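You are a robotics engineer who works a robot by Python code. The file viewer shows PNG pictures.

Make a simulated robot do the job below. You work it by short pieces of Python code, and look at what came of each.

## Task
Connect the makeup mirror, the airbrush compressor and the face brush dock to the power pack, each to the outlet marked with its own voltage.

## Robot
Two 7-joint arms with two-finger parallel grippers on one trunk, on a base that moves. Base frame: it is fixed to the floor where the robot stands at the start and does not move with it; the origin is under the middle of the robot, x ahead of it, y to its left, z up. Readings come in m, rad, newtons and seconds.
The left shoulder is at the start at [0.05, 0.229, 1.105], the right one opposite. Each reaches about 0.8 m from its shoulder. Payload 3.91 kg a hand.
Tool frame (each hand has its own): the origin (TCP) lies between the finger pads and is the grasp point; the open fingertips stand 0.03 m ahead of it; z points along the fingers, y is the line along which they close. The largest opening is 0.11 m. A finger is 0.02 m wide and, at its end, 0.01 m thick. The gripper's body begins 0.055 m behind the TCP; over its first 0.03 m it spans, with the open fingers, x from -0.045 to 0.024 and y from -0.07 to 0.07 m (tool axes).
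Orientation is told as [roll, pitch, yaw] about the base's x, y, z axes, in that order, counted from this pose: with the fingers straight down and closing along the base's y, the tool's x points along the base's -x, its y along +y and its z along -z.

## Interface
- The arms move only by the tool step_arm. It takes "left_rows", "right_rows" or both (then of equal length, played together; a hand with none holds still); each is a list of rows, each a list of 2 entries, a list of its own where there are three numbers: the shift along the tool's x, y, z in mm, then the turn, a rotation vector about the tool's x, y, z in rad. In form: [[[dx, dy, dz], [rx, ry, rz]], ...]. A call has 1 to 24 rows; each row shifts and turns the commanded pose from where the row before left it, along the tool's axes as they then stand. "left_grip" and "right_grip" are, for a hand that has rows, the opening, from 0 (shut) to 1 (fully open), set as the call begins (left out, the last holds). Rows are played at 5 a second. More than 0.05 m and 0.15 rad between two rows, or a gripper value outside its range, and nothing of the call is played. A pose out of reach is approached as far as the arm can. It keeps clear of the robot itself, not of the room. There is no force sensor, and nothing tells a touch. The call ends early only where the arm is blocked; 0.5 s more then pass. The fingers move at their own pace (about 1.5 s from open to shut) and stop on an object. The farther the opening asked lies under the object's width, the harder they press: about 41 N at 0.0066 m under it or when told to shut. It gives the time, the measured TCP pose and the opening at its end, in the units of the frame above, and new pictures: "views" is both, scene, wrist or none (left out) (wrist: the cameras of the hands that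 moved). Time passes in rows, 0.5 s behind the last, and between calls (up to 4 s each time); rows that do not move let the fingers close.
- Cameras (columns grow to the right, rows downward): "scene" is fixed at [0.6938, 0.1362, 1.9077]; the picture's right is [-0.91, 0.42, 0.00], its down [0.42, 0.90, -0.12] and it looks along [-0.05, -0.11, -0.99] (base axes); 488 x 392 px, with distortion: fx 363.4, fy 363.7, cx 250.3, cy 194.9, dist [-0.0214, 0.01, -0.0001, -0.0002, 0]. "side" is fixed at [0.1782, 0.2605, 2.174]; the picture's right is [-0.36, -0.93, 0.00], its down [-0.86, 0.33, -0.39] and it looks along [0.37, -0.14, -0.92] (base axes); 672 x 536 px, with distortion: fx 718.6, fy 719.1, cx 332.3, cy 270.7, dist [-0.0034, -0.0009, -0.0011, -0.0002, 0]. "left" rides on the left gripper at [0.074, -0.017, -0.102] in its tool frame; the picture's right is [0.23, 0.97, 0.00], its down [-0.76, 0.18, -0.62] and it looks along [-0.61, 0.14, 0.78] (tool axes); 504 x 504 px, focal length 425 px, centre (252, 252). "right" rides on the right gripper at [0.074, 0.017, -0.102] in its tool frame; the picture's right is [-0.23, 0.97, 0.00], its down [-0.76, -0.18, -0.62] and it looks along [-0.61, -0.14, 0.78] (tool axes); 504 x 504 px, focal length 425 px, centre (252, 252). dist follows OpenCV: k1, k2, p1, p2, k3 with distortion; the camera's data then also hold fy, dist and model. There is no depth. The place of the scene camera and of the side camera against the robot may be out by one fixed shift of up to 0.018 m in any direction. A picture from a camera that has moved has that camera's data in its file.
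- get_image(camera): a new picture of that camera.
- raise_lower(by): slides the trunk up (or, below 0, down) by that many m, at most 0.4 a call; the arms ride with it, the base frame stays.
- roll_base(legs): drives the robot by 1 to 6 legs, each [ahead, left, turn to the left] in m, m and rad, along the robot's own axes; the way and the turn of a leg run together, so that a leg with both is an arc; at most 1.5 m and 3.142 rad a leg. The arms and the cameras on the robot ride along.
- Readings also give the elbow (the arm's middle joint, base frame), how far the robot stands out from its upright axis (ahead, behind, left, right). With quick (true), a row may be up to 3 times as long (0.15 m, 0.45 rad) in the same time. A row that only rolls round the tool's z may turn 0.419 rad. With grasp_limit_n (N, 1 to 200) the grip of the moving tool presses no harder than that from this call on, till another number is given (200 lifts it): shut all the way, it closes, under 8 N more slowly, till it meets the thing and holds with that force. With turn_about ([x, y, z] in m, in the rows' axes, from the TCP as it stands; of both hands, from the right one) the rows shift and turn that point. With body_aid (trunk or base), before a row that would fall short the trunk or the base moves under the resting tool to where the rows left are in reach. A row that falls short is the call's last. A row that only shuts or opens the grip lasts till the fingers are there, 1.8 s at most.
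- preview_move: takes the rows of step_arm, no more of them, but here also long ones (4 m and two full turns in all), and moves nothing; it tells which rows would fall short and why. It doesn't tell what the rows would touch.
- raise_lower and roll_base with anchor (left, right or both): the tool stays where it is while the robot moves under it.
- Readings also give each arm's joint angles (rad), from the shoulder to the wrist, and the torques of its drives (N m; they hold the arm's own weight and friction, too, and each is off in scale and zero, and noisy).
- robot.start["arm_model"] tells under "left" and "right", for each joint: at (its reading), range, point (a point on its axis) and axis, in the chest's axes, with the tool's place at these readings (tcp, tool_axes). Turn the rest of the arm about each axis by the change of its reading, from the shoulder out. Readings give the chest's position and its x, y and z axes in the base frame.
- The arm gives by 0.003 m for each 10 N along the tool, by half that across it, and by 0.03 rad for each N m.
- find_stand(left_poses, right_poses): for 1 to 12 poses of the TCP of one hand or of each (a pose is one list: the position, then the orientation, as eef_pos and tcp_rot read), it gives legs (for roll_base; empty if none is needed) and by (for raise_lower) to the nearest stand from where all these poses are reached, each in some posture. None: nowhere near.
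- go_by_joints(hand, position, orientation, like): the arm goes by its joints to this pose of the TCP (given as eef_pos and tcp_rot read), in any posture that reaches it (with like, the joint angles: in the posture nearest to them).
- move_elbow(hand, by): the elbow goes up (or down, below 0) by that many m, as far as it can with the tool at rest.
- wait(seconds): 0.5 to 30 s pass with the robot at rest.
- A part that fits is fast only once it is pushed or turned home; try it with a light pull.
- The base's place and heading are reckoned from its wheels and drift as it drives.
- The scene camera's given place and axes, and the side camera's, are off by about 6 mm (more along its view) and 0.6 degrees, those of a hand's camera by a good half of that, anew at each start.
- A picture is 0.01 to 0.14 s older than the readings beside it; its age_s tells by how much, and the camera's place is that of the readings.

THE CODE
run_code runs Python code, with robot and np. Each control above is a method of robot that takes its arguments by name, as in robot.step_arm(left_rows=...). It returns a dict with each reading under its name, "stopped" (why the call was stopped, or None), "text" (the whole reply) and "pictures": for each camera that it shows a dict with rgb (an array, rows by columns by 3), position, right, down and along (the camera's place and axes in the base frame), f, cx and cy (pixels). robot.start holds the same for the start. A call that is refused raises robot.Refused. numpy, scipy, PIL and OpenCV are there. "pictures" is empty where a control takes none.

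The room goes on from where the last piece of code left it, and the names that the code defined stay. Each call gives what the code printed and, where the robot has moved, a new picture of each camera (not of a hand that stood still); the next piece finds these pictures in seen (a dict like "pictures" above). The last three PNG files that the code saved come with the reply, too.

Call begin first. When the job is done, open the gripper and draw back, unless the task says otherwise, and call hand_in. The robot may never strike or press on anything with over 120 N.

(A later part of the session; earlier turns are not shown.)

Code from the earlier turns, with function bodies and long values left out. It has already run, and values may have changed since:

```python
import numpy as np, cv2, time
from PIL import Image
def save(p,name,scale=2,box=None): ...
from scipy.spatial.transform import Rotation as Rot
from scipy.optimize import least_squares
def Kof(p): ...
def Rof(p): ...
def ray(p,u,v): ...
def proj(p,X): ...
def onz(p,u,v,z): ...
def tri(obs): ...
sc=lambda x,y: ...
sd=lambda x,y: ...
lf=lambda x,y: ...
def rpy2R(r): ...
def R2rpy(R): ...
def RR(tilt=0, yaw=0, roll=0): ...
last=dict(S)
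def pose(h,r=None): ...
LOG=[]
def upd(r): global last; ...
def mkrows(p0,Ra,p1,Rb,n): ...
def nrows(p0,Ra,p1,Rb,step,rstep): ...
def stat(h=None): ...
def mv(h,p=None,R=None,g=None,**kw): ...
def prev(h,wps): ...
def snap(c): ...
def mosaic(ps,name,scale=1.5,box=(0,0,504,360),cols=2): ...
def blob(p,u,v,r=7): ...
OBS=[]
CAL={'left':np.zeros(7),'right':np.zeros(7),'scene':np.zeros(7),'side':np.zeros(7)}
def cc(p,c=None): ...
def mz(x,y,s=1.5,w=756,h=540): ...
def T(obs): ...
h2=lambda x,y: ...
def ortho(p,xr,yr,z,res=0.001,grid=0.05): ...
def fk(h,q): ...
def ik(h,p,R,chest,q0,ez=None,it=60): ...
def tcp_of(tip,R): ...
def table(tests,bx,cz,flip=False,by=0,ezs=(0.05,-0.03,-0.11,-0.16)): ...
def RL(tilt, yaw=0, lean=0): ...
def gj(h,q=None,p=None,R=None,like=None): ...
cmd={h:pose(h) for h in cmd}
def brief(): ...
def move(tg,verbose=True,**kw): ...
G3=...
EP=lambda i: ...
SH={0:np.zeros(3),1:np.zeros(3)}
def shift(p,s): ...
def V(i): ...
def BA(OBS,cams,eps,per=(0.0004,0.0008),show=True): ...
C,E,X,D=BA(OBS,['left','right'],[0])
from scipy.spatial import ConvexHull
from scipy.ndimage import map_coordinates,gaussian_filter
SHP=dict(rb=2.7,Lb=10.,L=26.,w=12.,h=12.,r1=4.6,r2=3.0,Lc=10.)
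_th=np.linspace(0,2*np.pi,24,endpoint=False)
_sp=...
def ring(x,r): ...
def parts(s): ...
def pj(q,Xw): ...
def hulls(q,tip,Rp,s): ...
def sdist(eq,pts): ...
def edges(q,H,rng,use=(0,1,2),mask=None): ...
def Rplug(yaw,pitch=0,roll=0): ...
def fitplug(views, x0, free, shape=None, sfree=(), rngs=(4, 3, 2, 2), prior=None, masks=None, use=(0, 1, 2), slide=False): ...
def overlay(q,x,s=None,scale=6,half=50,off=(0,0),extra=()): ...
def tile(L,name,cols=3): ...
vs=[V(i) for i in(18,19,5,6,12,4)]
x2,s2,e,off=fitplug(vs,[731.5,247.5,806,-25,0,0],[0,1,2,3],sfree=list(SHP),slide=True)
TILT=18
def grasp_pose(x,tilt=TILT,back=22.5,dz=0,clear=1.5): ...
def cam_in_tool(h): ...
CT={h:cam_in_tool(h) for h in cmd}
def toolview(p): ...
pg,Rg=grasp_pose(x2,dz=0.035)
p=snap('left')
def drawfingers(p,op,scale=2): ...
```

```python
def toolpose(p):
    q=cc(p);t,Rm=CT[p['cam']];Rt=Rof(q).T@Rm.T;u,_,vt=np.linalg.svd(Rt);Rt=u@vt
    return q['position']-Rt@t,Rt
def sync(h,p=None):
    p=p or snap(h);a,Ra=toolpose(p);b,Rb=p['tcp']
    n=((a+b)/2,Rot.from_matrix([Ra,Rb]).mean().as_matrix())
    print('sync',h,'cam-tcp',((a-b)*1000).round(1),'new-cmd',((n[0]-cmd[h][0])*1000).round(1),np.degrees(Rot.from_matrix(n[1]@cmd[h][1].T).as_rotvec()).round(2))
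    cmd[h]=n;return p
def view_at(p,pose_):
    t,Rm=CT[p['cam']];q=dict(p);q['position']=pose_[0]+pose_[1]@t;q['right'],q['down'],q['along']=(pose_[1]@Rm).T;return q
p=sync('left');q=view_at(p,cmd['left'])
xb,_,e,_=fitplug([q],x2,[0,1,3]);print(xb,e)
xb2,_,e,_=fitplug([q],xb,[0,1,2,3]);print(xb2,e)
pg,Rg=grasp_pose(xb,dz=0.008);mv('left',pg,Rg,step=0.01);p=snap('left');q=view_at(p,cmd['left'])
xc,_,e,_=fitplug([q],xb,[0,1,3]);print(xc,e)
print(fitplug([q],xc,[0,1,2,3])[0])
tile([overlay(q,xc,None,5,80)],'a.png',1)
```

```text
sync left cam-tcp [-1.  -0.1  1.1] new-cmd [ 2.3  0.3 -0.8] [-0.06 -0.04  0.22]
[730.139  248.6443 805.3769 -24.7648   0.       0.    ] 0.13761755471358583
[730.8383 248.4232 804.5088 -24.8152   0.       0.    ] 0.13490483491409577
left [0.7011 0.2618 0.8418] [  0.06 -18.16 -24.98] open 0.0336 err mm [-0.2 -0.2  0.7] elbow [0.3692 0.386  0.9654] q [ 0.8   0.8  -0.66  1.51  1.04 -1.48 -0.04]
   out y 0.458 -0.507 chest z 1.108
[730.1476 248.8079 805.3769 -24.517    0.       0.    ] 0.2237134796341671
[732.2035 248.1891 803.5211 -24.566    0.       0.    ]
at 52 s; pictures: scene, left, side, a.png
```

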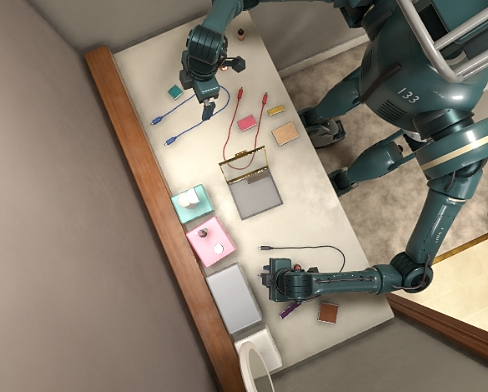

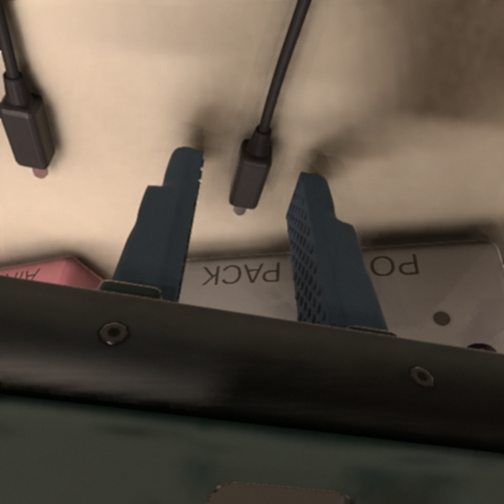

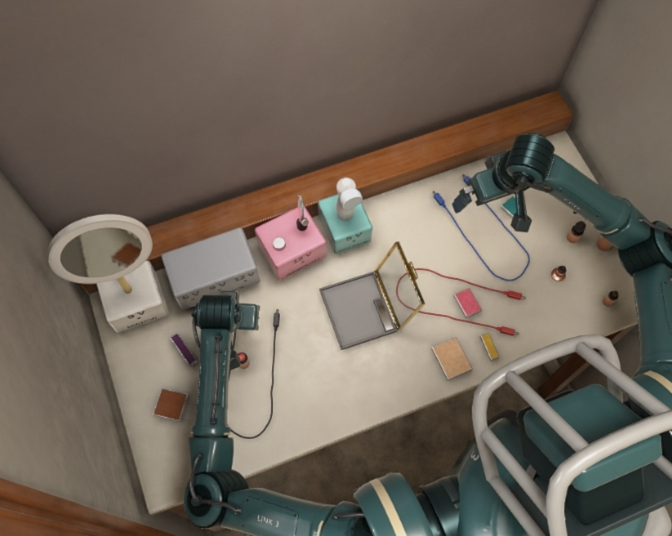

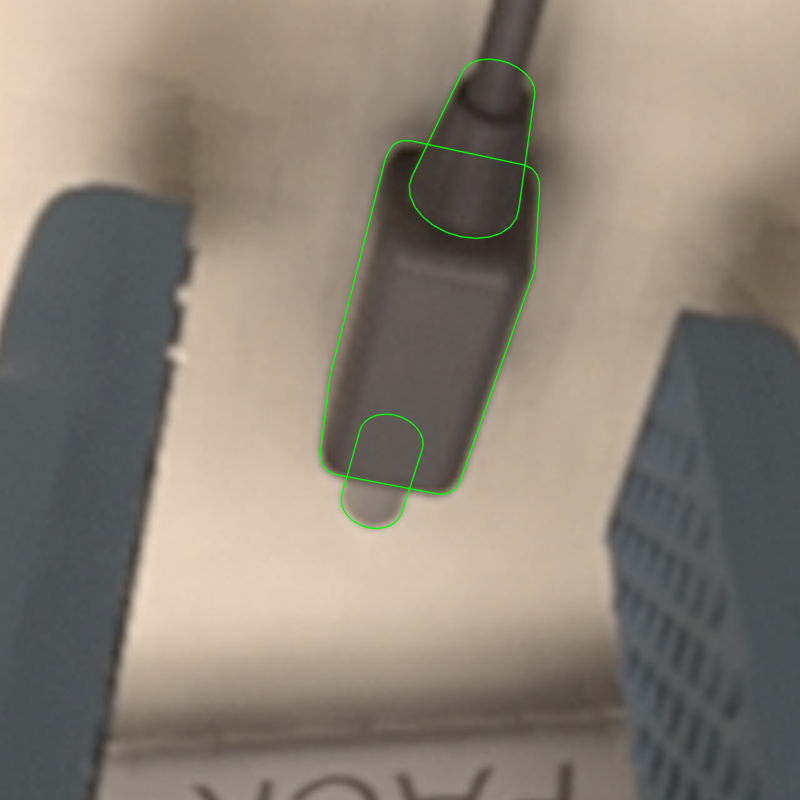

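```python
SHP['Lc']=8.5
vs=[V(i) for i in(18,19,6,12)]+[view_at(LOG[i],((toolpose(LOG[i])[0]+LOG[i]['tcp'][0])/2,toolpose(LOG[i])[1])) for i in(len(LOG)-2,len(LOG)-1)]
xx,s3,e,off=fitplug(vs,xc,[0,1,2,3],sfree=['rb','Lb','L','w','h','r1','r2'],slide=True,rngs=(4,3,2))
print(xx,{k:round(float(v),2) for k,v in s3.items()},e,off)
pg,Rg=grasp_pose(xc);mv('left',pg,Rg,step=0.004);pre=snap('left')
mv('left',g=0,grasp_limit_n=60);mv('left');post=snap('left')
mosaic([pre,post],'a.png',4,(160,110,360,290))
```

```text
[732.058  247.5971 803.9118 -24.7625   0.       0.    ] {'rb': 2.59, 'Lb': 8.99, 'L': 26.66, 'w': 11.26, 'h': 10.89, 'r1': 4.04, 'r2': 2.78, 'Lc': 8.5} 0.12099575367355442 [[-1.4782  2.1035]
 [-0.3692  0.1768]
 [-0.9746 -0.7675]
 [ 0.4099  0.582 ]
 [ 1.2778 -1.1694]
 [ 0.5464  0.0288]]
left [0.7002 0.2619 0.8332] [ -0.06 -18.16 -24.98] open 0.0336 err mm [-1.  -0.1  0.1] elbow [0.3655 0.3866 0.9608] q [ 0.78  0.8  -0.66  1.5   1.04 -1.47 -0.04]
   out y 0.458 -0.507 chest z 1.108
left [0.7003 0.2619 0.8334] [ -0.06 -18.22 -24.98] open 0.0107 err mm [-0.9 -0.1  0.3] elbow [0.3655 0.3866 0.9608] q [ 0.78  0.8  -0.66  1.5   1.04 -1.47 -0.04]
   out y 0.458 -0.507 chest z 1.108
left [0.7003 0.2619 0.8334] [ -0.06 -18.22 -24.98] open 0.0107 err mm [-0.9 -0.1  0.3] elbow [0.3655 0.3866 0.9608] q [ 0.78  0.8  -0.66  1.5   1.04 -1.47 -0.04]
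   out y 0.458 -0.507 chest z 1.108
at 54 s; pictures: scene, left, side, a.png
```

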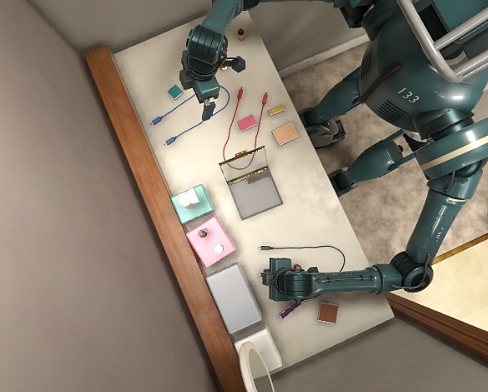

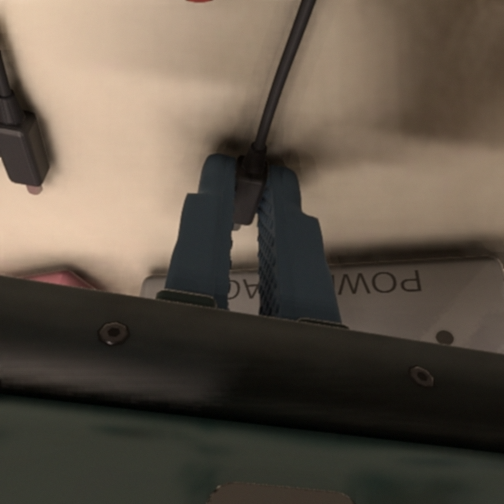

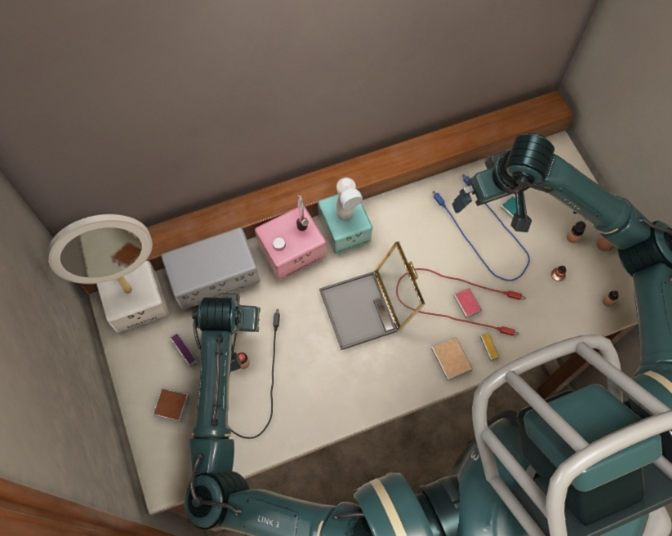

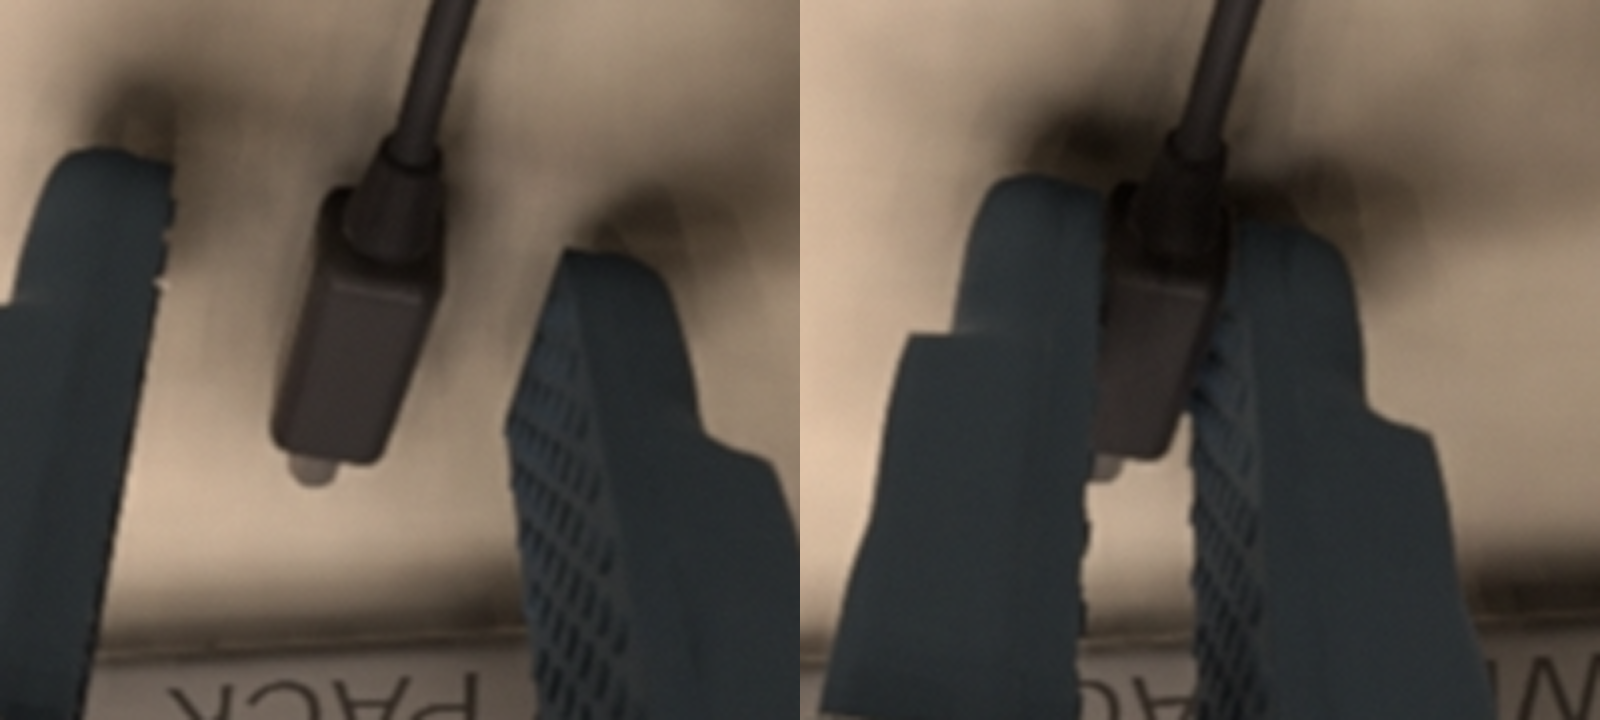

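```python
SHP.update(rb=2.6,Lb=9.,L=26.6,w=11.25,h=10.9,r1=4.0,r2=2.75)
def to_tool(x,pose_):
    t,R=pose_;Rp=R.T@Rplug(*x[3:]);return R.T@(np.array(x[:3])/1000-t),Rp
q=view_at(pre,cmd['left'])
xa,_,e,_=fitplug([q],[731,248,804.5,-24.7,0,0],[0,1,3]);print(xa,e)
xa2,_,e,_=fitplug([q],xa,[0,1,2,3]);print(xa2,e)
print(to_tool(xa,cmd['left']))
HOLD={'left':dict(pre=pre,post=post,x=xa,pose=cmd['left'])}
p0=cmd['left'][0].copy()
mv('left',p0+[-0.003,0.008,0.03],step=0.01)
mv('left',[0.685,0.33,0.93],RR(TILT,-8),step=0.015);p=snap('left')
mosaic([post,p],'a.png',4,(160,110,360,290))
```

```text
[731.9709 248.5705 804.5    -24.3514   0.       0.    ] 0.16406040401147948
[733.3934 248.1775 803.2899 -24.3677   0.       0.    ] 0.18965846918835538
(array([-0.023 ,  0.0005,  0.0376]), array([[-0.9511,  0.0027, -0.309 ],
       [ 0.0029,  1.    ,  0.    ],
       [ 0.309 , -0.0009, -0.9511]]))
left [0.697  0.2699 0.8644] [ -0.06 -18.22 -24.98] open 0.0107 err mm [-1.2 -0.1  1.3] elbow [0.3705 0.3924 0.9712] q [ 0.82  0.83 -0.64  1.53  1.08 -1.53 -0.04]
   out y 0.464 -0.507 chest z 1.108
left [0.6828 0.329  0.9288] [ -0.11 -17.99  -8.42] open 0.0107 err mm [-2.2 -1.  -1.2] elbow [0.3528 0.4144 1.0028] q [ 0.88  0.94 -0.55  1.57  1.09 -1.66  0.18]
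   out y 0.485 -0.507 chest z 1.108
at 57 s; pictures: scene, left, side, a.png
```

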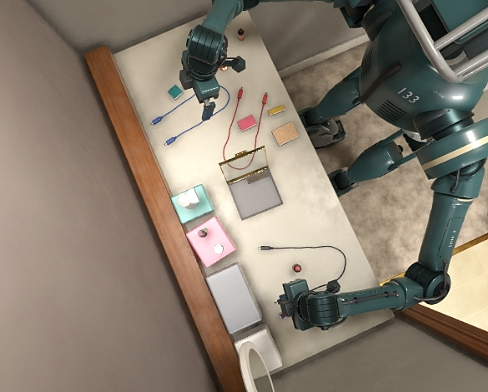

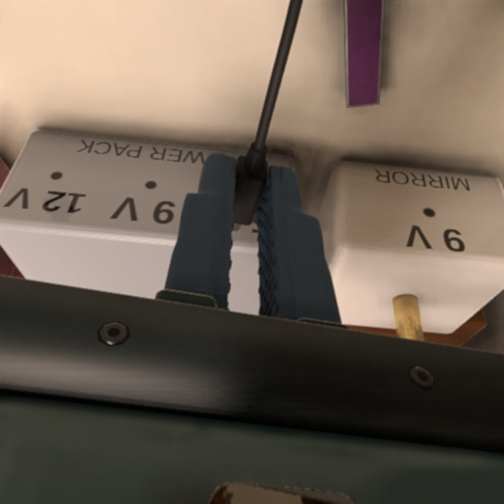

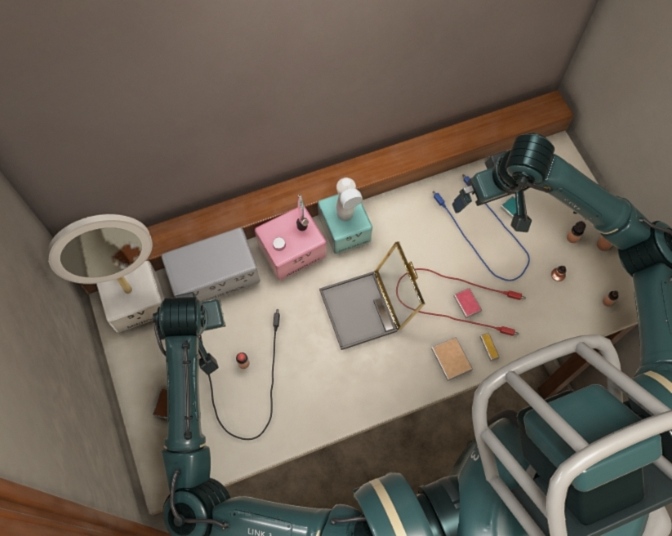

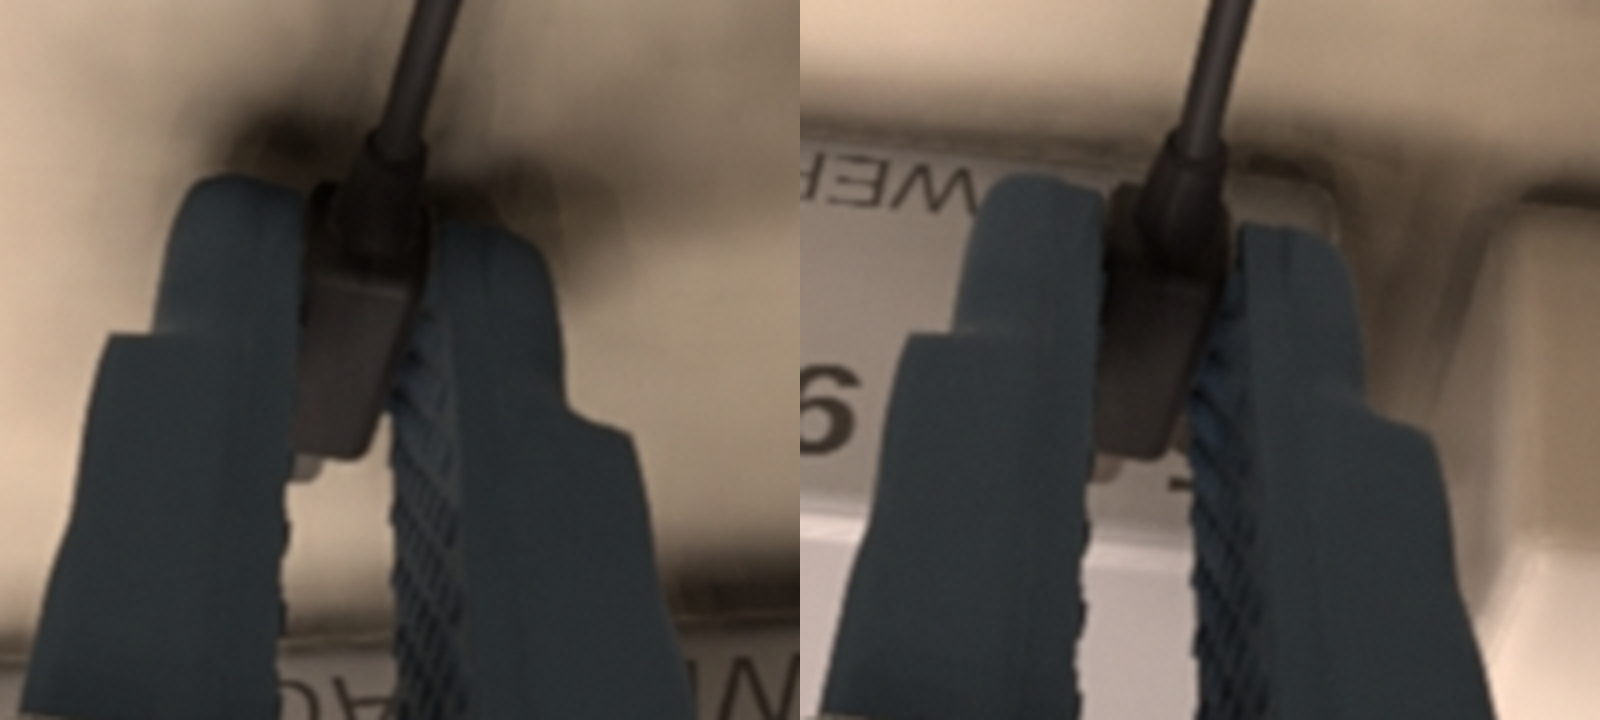

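```python
import inspect
_h=hulls
def hulls(q,tip,Rp,s):
    o=_h(q,tip,Rp,s);b=s.get('eb',0)
    return [(P,np.c_[E[:,:2],E[:,2]-b]) for P,E in o]
SHP['eb']=0.0
def avgview(i):
    p=LOG[i];a,Ra=toolpose(p);b,Rb=p['tcp']
    return shift(view_at(p,((a+b)/2,Rot.from_matrix([Ra,Rb]).mean().as_matrix())),SH[EP(i)])
ids=[18,19,5,6,12,4,3,pre['id']-2,pre['id']-1,pre['id']]
vs=[avgview(i) for i in ids]
xx,s3,e,off=fitplug(vs,[731.5,248,805,-24.6,0,0],[0,1,2,3],sfree=['rb','Lb','L','w','h','r1','r2','eb'],slide=True,rngs=(4,3,2))
print(xx,{k:round(float(v),2) for k,v in s3.items()},e,off.round(1).tolist())
def hdir(i,a,b,z):
    q=V(i);A=onz(q,*a,z);B=onz(q,*b,z);d=B-A;return np.degrees(np.arctan2(-d[0],d[1])).round(1),A,B
print('M top',hdir(21,mz(1095,888),mz(1330,925),.875),hdir(20,mz(400,932),mz(570,992),.875))
print('M bot',hdir(21,mz(1110,741),mz(1345,792),.802),hdir(20,mz(408,793),mz(560,868),.802))
print('P',hdir(19,mz(850,373),mz(1305,447),.875))
print('A',hdir(12,mz(208,287),mz(395,308),.875),hdir(12,mz(215,185),mz(385,209),.802),hdir(13,mz(1142,180),mz(1318,139),.802))
print('F',hdir(13,mz(978,307),mz(1108,287),.875),hdir(13,mz(978,208),mz(1095,191),.802),hdir(12,mz(15,131),mz(170,166),.802))
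```

```text
[732.3148 247.5224 803.6996 -24.8114   0.       0.    ] {'rb': 2.72, 'Lb': 8.97, 'L': 26.81, 'w': 11.51, 'h': 11.16, 'r1': 4.2, 'r2': 2.92, 'Lc': 8.5, 'eb': -0.3} 0.10822646386515089 [[-1.0, 0.9], [1.3, -0.1], [-0.2, 1.8], [-1.1, 0.0], [-0.2, 1.0], [-0.5, 0.1], [-0.1, -0.2], [1.1, -1.3], [0.5, 0.0], [-0.2, -0.7]]
M top (np.float64(2.6), array([0.7556, 0.3884, 0.875 ]), array([0.7522, 0.464 , 0.875 ])) (np.float64(0.4), array([0.7542, 0.3824, 0.875 ]), array([0.7536, 0.4662, 0.875 ]))
M bot (np.float64(-0.1), array([0.7675, 0.3878, 0.802 ]), array([0.7677, 0.4837, 0.802 ])) (np.float64(-1.2), array([0.7675, 0.3884, 0.802 ]), array([0.7695, 0.4803, 0.802 ]))
P (np.float64(0.8), array([0.7691, 0.1949, 0.875 ]), array([0.7671, 0.3458, 0.875 ]))
A (np.float64(9.1), array([0.7701, 0.0394, 0.875 ]), array([0.754 , 0.1405, 0.875 ])) (np.float64(10.9), array([0.773 , 0.0422, 0.802 ]), array([0.7537, 0.1422, 0.802 ])) (np.float64(5.0), array([0.7692, 0.046 , 0.802 ]), array([0.7603, 0.1482, 0.802 ]))
F (np.float64(-1.0), array([ 0.7594, -0.0523,  0.875 ]), array([0.7606, 0.0194, 0.875 ])) (np.float64(-2.3), array([ 0.7689, -0.0537,  0.802 ]), array([0.7718, 0.0173, 0.802 ])) (np.float64(4.6), array([ 0.7742, -0.0574,  0.802 ]), array([0.7683, 0.0164, 0.802 ]))
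at 57 s; pictures: none, as the robot has not moved
```

```python
SHP.update(rb=2.75,Lb=9.,L=26.8,w=11.5,h=11.2,r1=4.2,r2=2.9,eb=-0.3)
def feat(p):
    g=(p['rgb'].astype('f4')/255).max(2)
    g=cv2.GaussianBlur(g,(0,0),0.7)
    bg=cv2.morphologyEx(g,cv2.MORPH_CLOSE,cv2.getStructuringElement(cv2.MORPH_ELLIPSE,(17,17)))
    return 1-g/(bg+1e-3)
def facepts(Xs,yaw,ur,vr,res=0.4):
    u=np.arange(ur[1],ur[0],-res)/1000;v=np.arange(vr[1],vr[0],-res)/1000;UU,VV=np.meshgrid(u,v)
    e=np.array([-np.sin(np.radians(yaw)),np.cos(np.radians(yaw)),0])
    return Xs+UU[...,None]*e+VV[...,None]*[0,0,1.]
def samp(F,uv): return map_coordinates(F,[uv[:,1],uv[:,0]],order=1,mode='constant',cval=0)
def faceyaw(n,ids,ur=(-26,26),vr=(-30,8),ys=np.arange(-4,13,.5)):
    Fs={i:feat(LOG[i]) for i in ids};best=[]
    of={i:np.array([(u,v) for j,m,u,v in OBS if j==i and m==n][0])-pj(V(i),X[n])[0] for i in ids}
    for y in ys:
        W=facepts(X[n],y,ur,vr);I=[gaussian_filter(samp(Fs[i],pj(V(i),W.reshape(-1,3))+of[i]).reshape(W.shape[:2]),1.2) for i in ids]
        I=np.array([(a-a.mean())/a.std() for a in I]);m=I.mean(0)
        best.append((I.var(0).mean(),-m.mean(1).var(),y,m))
    a=min(best,key=lambda t:t[0]);b=min(best,key=lambda t:t[1]);print(n,'consistency',a[2],round(a[0],3),'baseline',b[2]);return cv2.resize(np.clip(255-(a[3]+.5)*50,0,255).astype('u1'),None,fx=3,fy=3)
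L=[faceyaw('M',[4,20,21]),faceyaw('A',[2,6,7,11,12,13,14]),faceyaw('F',[6,7,11,12,13,14]),faceyaw('P9',[3,4,5,19,12])]
tile(L,'a.png',2)
```

```text
M consistency -0.5 0.018 baseline 1.5
A consistency 7.5 0.03 baseline 4.0
F consistency 0.0 0.03 baseline -0.5
P9 consistency 0.0 0.063 baseline 1.5
at 57 s; pictures: a.png
```

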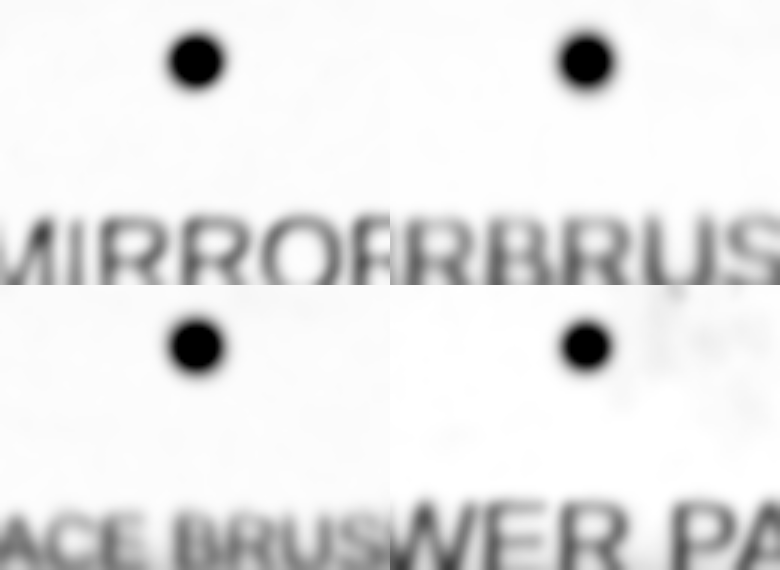

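```python
YAW=dict(M=0,P9=0,P12=0,P5=0,F=0,A=7.3)
ZP=804.0
def set_hold(h,pre,post,pose_,x0):
    q=view_at(pre,pose_);x0=np.array(x0,float);x0[2]=ZP
    xa,_,e,_=fitplug([q],x0,[0,1,3]);xb,_,e2,_=fitplug([q],xa,[0,1,2,3])
    print('fixed z',xa[:4],round(e,2),'free z',xb[:4],round(e2,2))
    xm=(xa+xb)/2;t,Rp=to_tool(xm,pose_)
    # the jaws square the plug up about the tool's y
    ax=Rp[:,0].copy();c=t-ax*0.0225;ax[1]=0;ax/=np.linalg.norm(ax);Rp=np.c_[ax,[0,1,0],np.cross(ax,[0,1,0])]
    c[1]=YC[h];t=c+ax*0.0225
    HOLD[h]=dict(t=t,R=Rp,ref=post);print('tip in tool',t*1000)
def xtool(h):
    H=HOLD[h];e=Rot.from_matrix(H['R']).as_euler('xyz',degrees=True);return np.r_[H['t']*1000,e[2],-e[1],e[0]]
YC={'left':-0.0007,'right':0.0}
set_hold('left',pre,post,HOLD['left']['pose'],xa)
def plug_pose(h,tip,yaw,lean=0,pitch=0):
    H=HOLD[h];R=Rplug(yaw,pitch,lean)@H['R'].T;return np.array(tip)-R@H['t'],R
def at_socket(h,n,gap,du=0,dv=0,lean=0):
    Rs=Rplug(YAW[n]);return plug_pose(h,X[n]+Rs@np.array([-gap,du,dv])/1000,YAW[n],lean)
mv('left',[0.695,0.425,0.925],RR(TILT,0),step=0.012)
mv('left',*at_socket('left','M',25,-4,10),step=0.012);p1=sync('left')
mv('left',*at_socket('left','M',12,-4,0),step=0.006);p2=snap('left')
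tile([overlay(toolview(p),xtool('left'),None,7,45) for p in(post,p1,p2)],'a.png')
```

```text
fixed z [732.61   248.3474 804.     -24.3927] 0.24 free z [734.0706 247.9135 802.7619 -24.4256] 0.17
tip in tool [-24.0552  -0.7     39.0874]
left [0.6947 0.423  0.9249] [  0.29 -18.05  -0.4 ] open 0.0107 err mm [-0.3 -2.  -0.1] elbow [0.3486 0.4216 1.011 ] q [ 0.91  0.99 -0.51  1.32  1.07 -1.6   0.05]
   out y 0.492 -0.507 chest z 1.108
left [0.7053 0.432  0.8801] [  0.29 -18.05  -0.52] open 0.0107 err mm [-1.6 -0.5  0.4] elbow [0.3543 0.4163 0.9975] q [ 0.86  0.94 -0.53  1.23  1.04 -1.5  -0.  ]
   out y 0.489 -0.507 chest z 1.108
sync left cam-tcp [-0.1 -0.5 -1.5] new-cmd [-1.7 -0.8 -0.4] [ 0.29 -0.07 -0.35]
left [0.722  0.4322 0.8695] [ -0.23 -17.93   0.06] open 0.0107 err mm [ 2.1 -0.3 -0.2] elbow [0.3665 0.3992 0.9988] q [ 0.91  0.89 -0.55  1.12  1.01 -1.47 -0.04]
   out y 0.490 -0.507 chest z 1.108
at 62 s; pictures: scene, left, side, a.png
```

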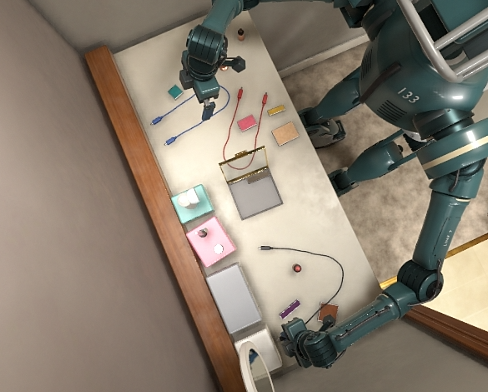

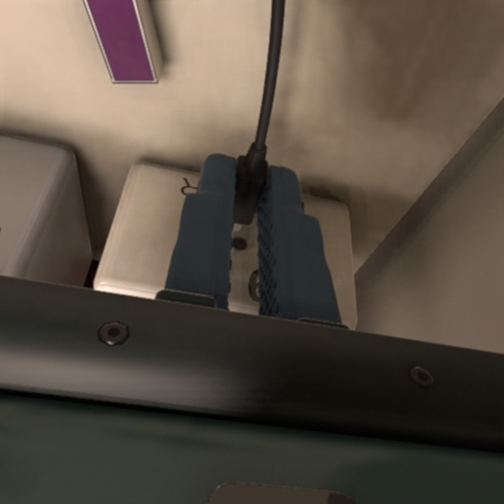

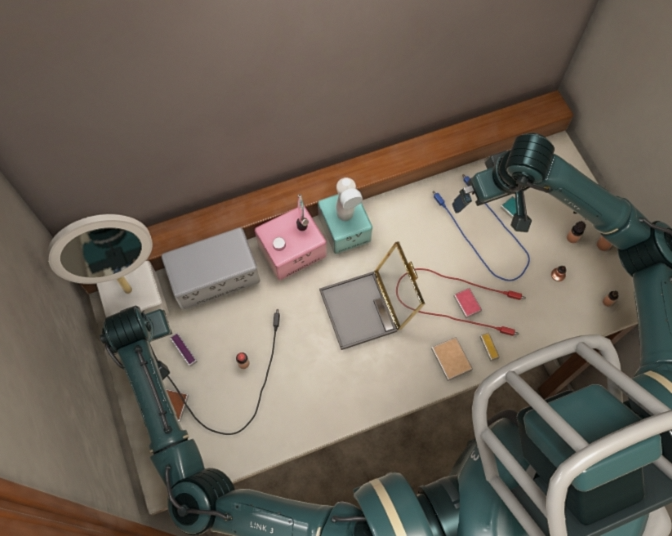

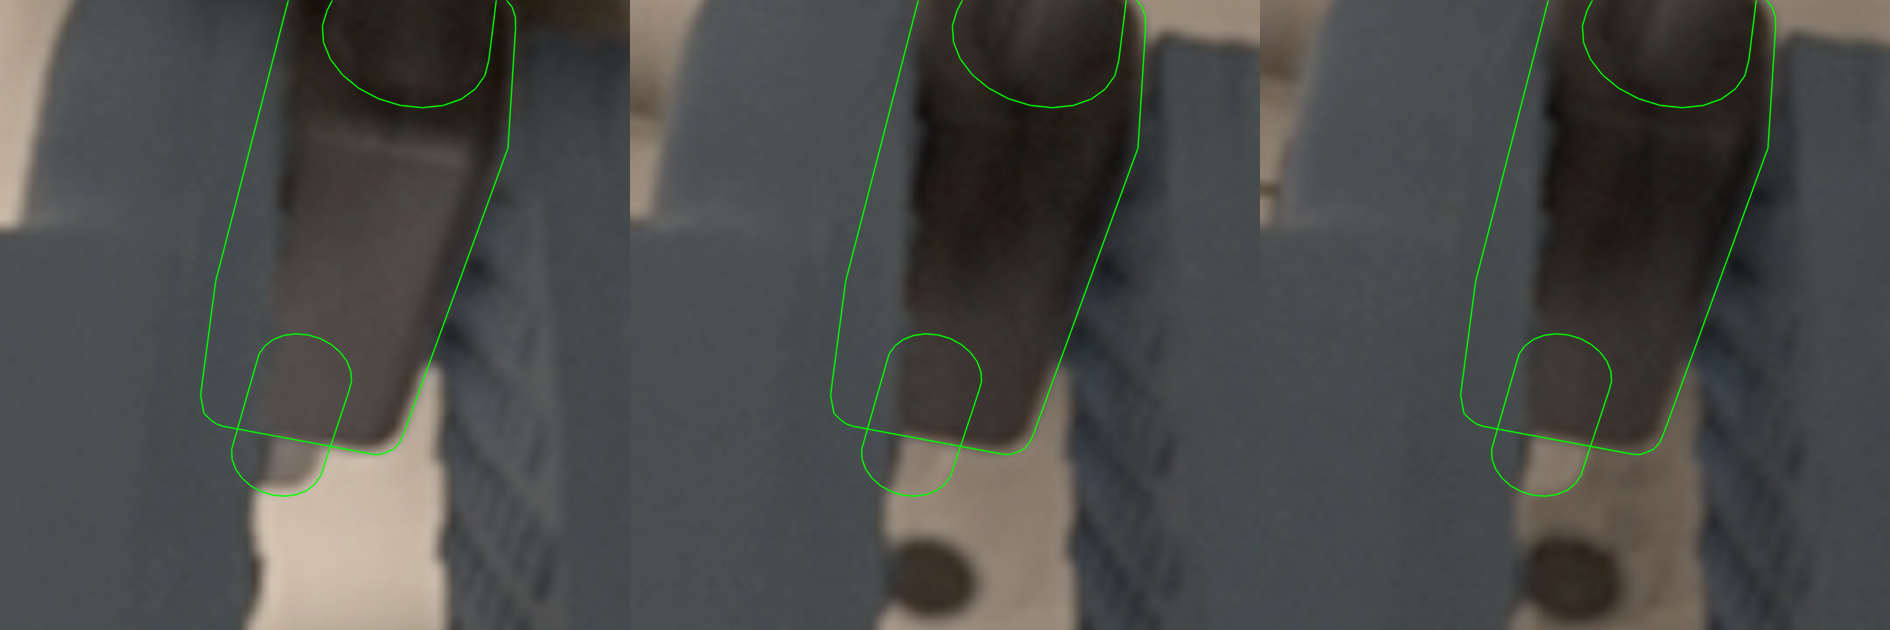

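```python
def nudge_hold(h,du,dv):
    q=toolview(HOLD[h]['ref']);t=HOLD[h]['t'];c=Rof(q)@(t-q['position'])
    HOLD[h]['t']=t+Rof(q).T@np.array([du,dv,0])*c[2]/q['f']
nudge_hold('left',-0.6,-0.9)
def avgpose(p):
    a,Ra=toolpose(p);b,Rb=p['tcp'];return (a+b)/2,Rot.from_matrix([Ra,Rb]).mean().as_matrix()
def hole(p,Xs,yaw,r=3.05):
    # ellipse fit of the dark hole with the known shape; edges next to the fingers/plug are left out
    q=view_at(p,avgpose(p));Rs=Rplug(yaw);th=np.linspace(0,2*np.pi,48,endpoint=False)
    ring_=pj(q,Xs+(np.c_[0*th,np.cos(th),np.sin(th)]*r/1000)@Rs.T);c=ring_.mean(0);E=ring_-c
    g=gaussian_filter(p['rgb'][...,0].astype(float),0.6);best=[]
    S_=lambda P:map_coordinates(g,[P[...,1],P[...,0]],order=1)
    N=E/np.linalg.norm(E,axis=1,keepdims=True)
    dd=np.array([(a,b) for a in np.arange(-8,8.1,.5) for b in np.arange(-8,8.1,.5)]);Cc=c+dd[:,None]
    sc_=np.clip(S_(Cc+E+1.5*N)-S_(Cc+E-1.5*N),-10,60).mean(1);c=c+dd[sc_.argmax()]
    ss=np.arange(-2.5,2.51,.1)
    for it in range(3):
        pr=S_(c+E[:,None]+ss[None,:,None]*N[:,None]);con=pr[:,-1]-pr[:,0];ok=con>0.65*np.percentile(con,85)
        s0=np.array([np.interp((a[0]+a[-1])/2,np.maximum.accumulate(a),ss) for a in pr])
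        A=np.c_[N,np.ones(len(N))][ok];sol=np.linalg.lstsq(np.vstack([A,[0,0,2.]]),np.r_[s0[ok],0],rcond=None)[0];c=c+sol[:2]
    return c,ok.mean(),sol[2]
def rel(h,n,p,gap=None,vis=True):
    t,R=avgpose(p);Rs=Rplug(YAW[n]);tip=t+R@HOLD[h]['t'];w=Rs.T@(tip-X[n])*1000
    s='pose: gap %.2f du %.2f dv %.2f'%(-w[0],w[1],w[2]);out=None
    if vis:
        c,fr,dr=hole(p,X[n],YAW[n]);o,d=ray(view_at(p,(t,R)),*c);g=-w[0] if gap is None else gap
        k=((tip-o)@Rs[:,0]+g/1000)/(d@Rs[:,0]);v=Rs.T@(tip-(o+k*d))*1000;out=np.array([g,v[1],v[2]])
        s+=' | image: uv %.2f %.2f (%.2f,%.2f) du %.2f dv %.2f'%(*c,fr,dr,v[1],v[2])
    ang=np.degrees(Rot.from_matrix(Rs.T@R@HOLD[h]['R']).as_rotvec())
    print(s,'ang',ang.round(1),'tq',np.array(last[h+'_joint torques'])[[0,1,2,3,5]]);return out,np.array([-w[0],w[1],w[2]])
def step(h,n,d,wait=1,**kw):
    Rs=Rplug(YAW[n]);mv(h,cmd[h][0]+Rs@np.array(d)/1000,verbose=False,step=kw.pop('step',0.002),**kw)
    for i in range(wait): mv(h,verbose=False)
    return snap(h)
rel('left','M',p1);rel('left','M',p2)
p=step('left','M',[5,-1,-5]);rel('left','M',p)
SEQ=[p]
for i in range(4):
    p=step('left','M',[0.8,0,0]);rel('left','M',p);SEQ.append(p)
mosaic(SEQ,'a.png',6,(210,190,280,270),5)
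```

```text
pose: gap 26.78 du -5.15 dv 9.34 | image: uv 237.34 243.18 (0.71,0.40) du -5.77 dv 10.41 ang [ 0.3 -0.1 -0.4] tq [11.95  7.43  5.28  3.74  0.26]
pose: gap 10.65 du -4.18 dv -0.83 | image: uv 239.02 243.34 (0.79,0.49) du -4.56 dv -0.62 ang [-0.2  0.1  0.1] tq [11.95  7.43  5.28  3.74  0.26]
pose: gap 6.70 du -5.06 dv -5.95 | image: uv 241.48 246.67 (0.75,0.45) du -5.24 dv -4.85 ang [-0.2  0.1  0.2] tq [12.02  6.74  5.08  3.68  0.25]
pose: gap 6.65 du -5.06 dv -5.95 | image: uv 241.65 246.59 (0.79,0.43) du -5.31 dv -4.83 ang [-0.2  0.1  0.2] tq [12.07  6.58  4.71  3.68  0.27]
pose: gap 6.01 du -4.94 dv -4.73 | image: uv 241.71 244.66 (0.69,0.50) du -5.15 dv -4.29 ang [-0.2  0.1  0.1] tq [11.53  7.39  4.9   4.13  0.25]
pose: gap 5.05 du -4.89 dv -3.94 | image: uv 243.39 244.25 (0.52,0.21) du -5.70 dv -4.61 ang [-0.2  0.1  0.1] tq [12.18  6.44  5.07  3.82  0.22]
pose: gap 4.14 du -4.19 dv -4.65 | image: uv 242.80 241.48 (0.73,0.43) du -5.21 dv -3.91 ang [-0.2  0.   0.1] tq [11.54  7.37  5.11  3.7   0.26]
at 67 s; pictures: scene, left, side
```

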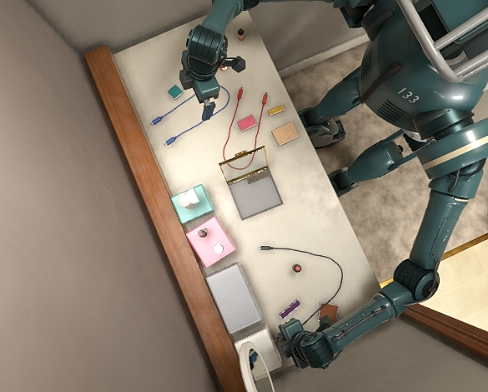

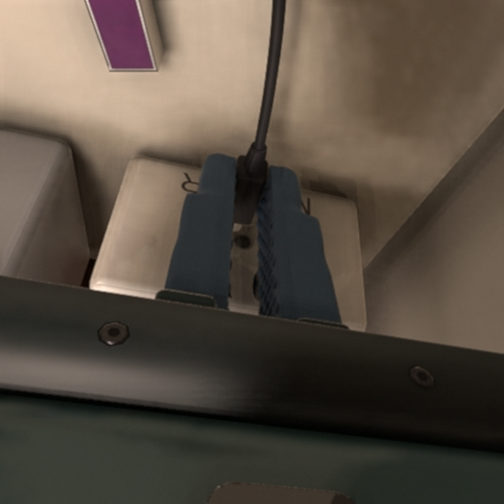

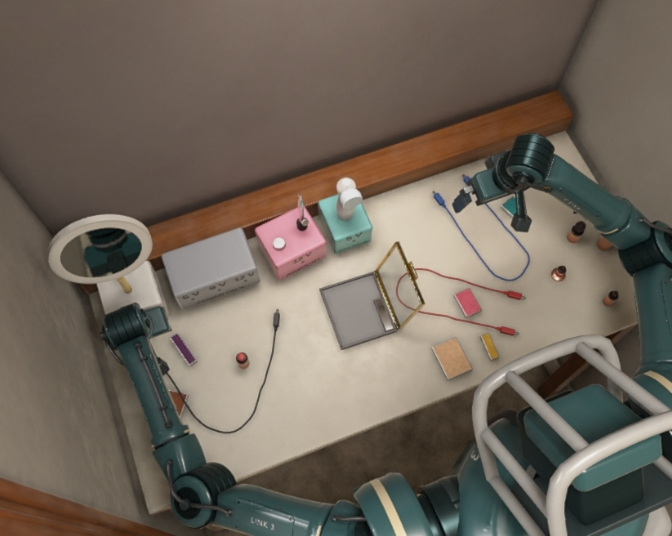

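```python
SEQ=[]
for i in range(8):
    p=step('left','M',[0.8,0,0]);rel('left','M',p);SEQ.append(p)
mosaic(SEQ,'a.png',6,(210,195,280,265),4)
```

```text
pose: gap 2.32 du -4.93 dv -4.02 | image: uv 244.75 241.23 (0.60,0.26) du -5.74 dv -4.89 ang [-0.2  0.1  0.1] tq [12.1   6.18  5.05  3.72  0.26]
pose: gap 2.26 du -5.05 dv -4.02 | image: uv 244.77 241.01 (0.62,0.36) du -5.74 dv -4.82 ang [-0.2  0.1  0.1] tq [12.14  6.49  4.86  3.76  0.25]
pose: gap 1.88 du -4.15 dv -4.57 | image: uv 243.20 238.10 (0.75,0.59) du -4.91 dv -3.79 ang [-0.2  0.1  0.1] tq [11.75  6.46  4.95  3.88  0.3 ]
pose: gap 1.62 du -3.92 dv -4.44 | image: uv 243.69 238.37 (0.73,0.47) du -5.08 dv -4.07 ang [-0.2  0.2  0.1] tq [13.19  5.31  5.24  4.33  0.68]
pose: gap 1.22 du -4.29 dv -5.06 | image: uv 242.60 237.63 (0.73,0.66) du -4.54 dv -4.10 ang [-0.2  0.4  0.1] tq [12.97  6.1   4.86  4.1   1.16]
pose: gap 0.75 du -4.45 dv -5.36 | image: uv 241.85 237.10 (0.58,0.59) du -4.14 dv -4.25 ang [-0.2  0.5  0. ] tq [13.39  5.37  5.44  4.33  1.6 ]
pose: gap 1.02 du -3.96 dv -4.51 | image: uv 241.92 237.22 (0.56,0.63) du -4.21 dv -4.11 ang [-0.2  0.7  0.2] tq [14.24  5.04  5.65  4.57  1.99]
!! off target left [-1.9  0.6  0.5] 0.91
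!! off target left [-1.9  0.6  0.6] 0.94
pose: gap 0.99 du -3.93 dv -4.63 | image: uv 242.39 237.37 (0.73,0.71) du -4.40 dv -4.17 ang [-0.2  0.9  0.1] tq [14.8   4.96  5.85  4.91  2.67]
at 72 s; pictures: scene, side, a.png
```

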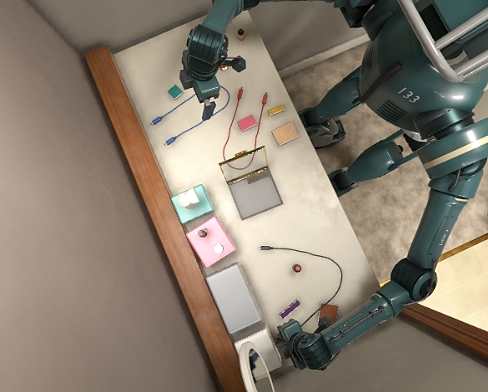

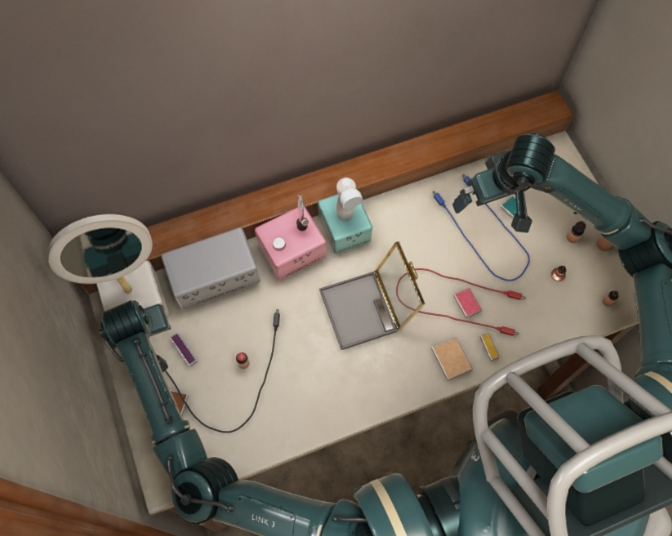

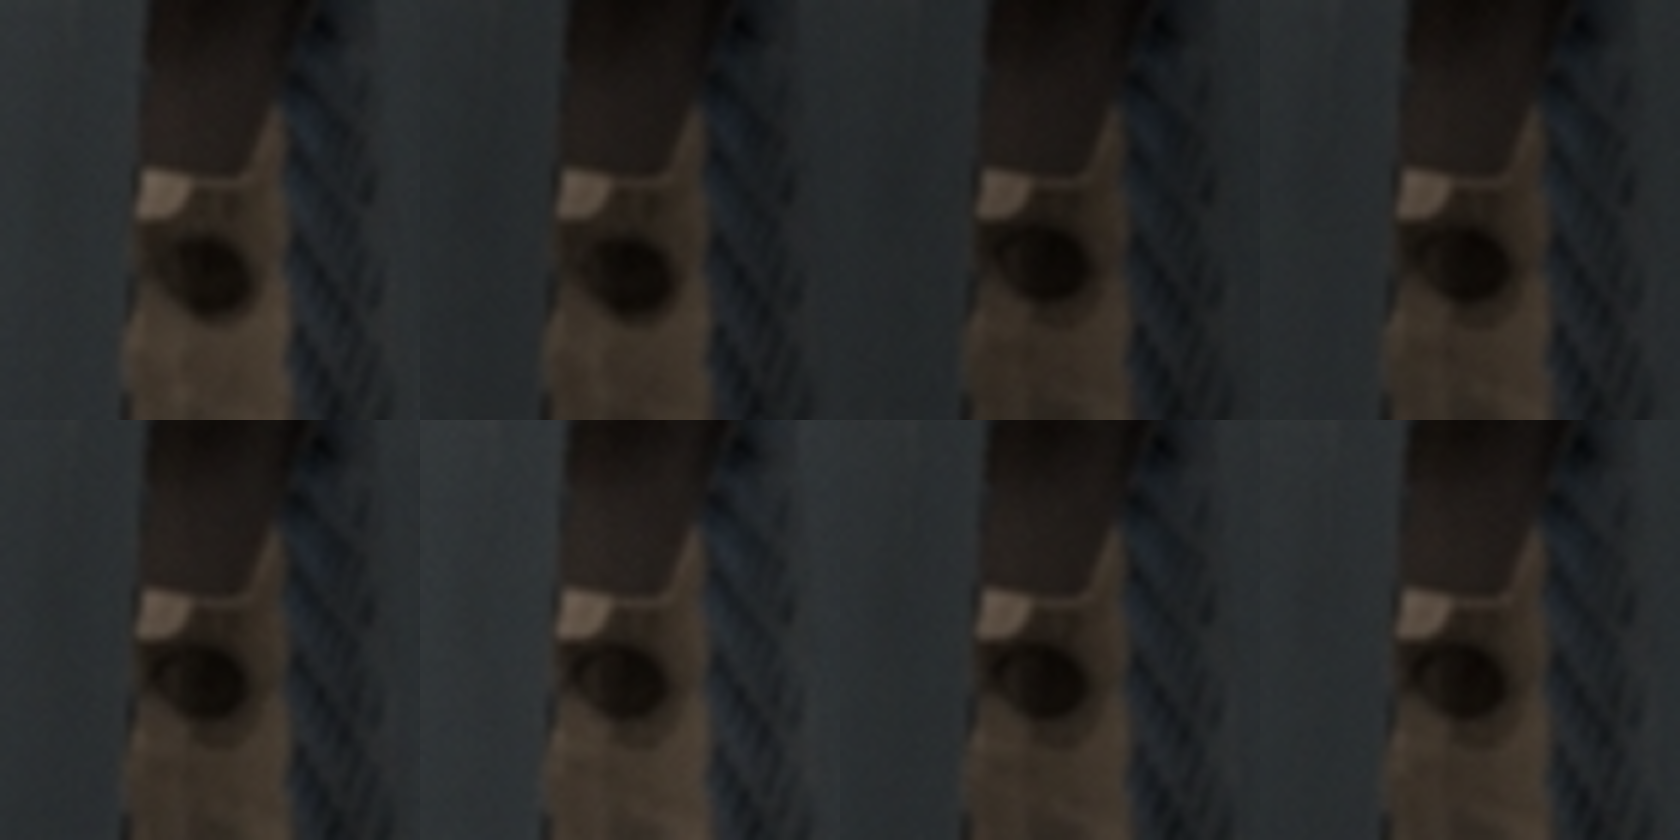

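```python
def deepen(h,dx):
    q=toolview(HOLD[h]['ref']);d=HOLD[h]['t']-q['position'];d/=np.linalg.norm(d)
    HOLD[h]['t']=HOLD[h]['t']+d*dx/1000/(d@HOLD[h]['R'][:,0])
deepen('left',1.7);print(HOLD['left']['t'])
rel('left','M',SEQ[2],gap=0.1);rel('left','M',SEQ[3],gap=0)
ref=SEQ[2]
p=step('left','M',[-7,0,0]);a,b=rel('left','M',p)
p=step('left','M',[0,4.8,5.3]);a,b=rel('left','M',p);pa=p
p=step('left','M',[1.2,0,0]);a,b=rel('left','M',p)
def show(h,n,ps,name='a.png',sc=10,half=25,cols=3):
    L=[]
    for p in ps:
        q=toolview(p);H=HOLD[h];c=pj(q,H['t'])[0];o=np.round(c).astype(int)-half
        M=np.array([[sc,0,-(o[0]-.5)*sc-.5],[0,sc,-(o[1]-.5)*sc-.5]],float)
        im=cv2.warpAffine(p['rgb'],M,(2*half*sc,)*2,flags=cv2.INTER_CUBIC).astype(float);im=(255*np.clip(im/np.percentile(im,99.5),0,1)**0.9).astype('u1')
        t,R=avgpose(p);gap=-(Rplug(YAW[n]).T@(t+R@H['t']-X[n]))[0]
        for g,r,col in((0,2.05,(0,255,0)),(gap,3.2,(255,255,0))):
            uv=pj(q,(ring(g*1000,r)/1000)@H['R'].T+H['t']);cv2.polylines(im,[np.round((uv@M[:,:2].T+M[:,2])*16).astype('i4')],True,col,1,cv2.LINE_AA,4)
        L.append(im)
    tile(L,name,cols)
show('left','M',[ref,pa,p])
```

```text
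[-0.025  -0.0008  0.0411]
pose: gap 0.19 du -3.97 dv -5.86 | image: uv 243.20 238.10 (0.75,0.59) du -4.71 dv -5.14 ang [-0.2  0.1  0.1] tq [14.8   4.96  5.85  4.91  2.67]
pose: gap -0.07 du -3.73 dv -5.73 | image: uv 243.69 238.37 (0.73,0.47) du -4.91 dv -5.30 ang [-0.2  0.2  0.1] tq [14.8   4.96  5.85  4.91  2.67]
pose: gap 2.01 du -4.22 dv -4.92 | image: uv 242.45 241.62 (0.75,0.48) du -4.83 dv -5.59 ang [-0.3  0.   0.2] tq [12.39  6.86  4.92  3.42  0.2 ]
pose: gap 3.16 du 0.30 dv -1.00 | image: uv 239.18 236.16 (0.23,0.09) du -3.36 dv -2.32 ang [-0.2  0.1  0.1] tq [11.94  7.14  4.73  3.86  0.27]
pose: gap 1.73 du 0.48 dv 0.49 | image: uv 241.85 234.72 (0.19,0.05) du -4.23 dv -2.37 ang [-0.2  0.1  0.1] tq [11.86  6.45  4.95  4.17  0.27]
at 76 s; pictures: scene, left, side, a.png
```

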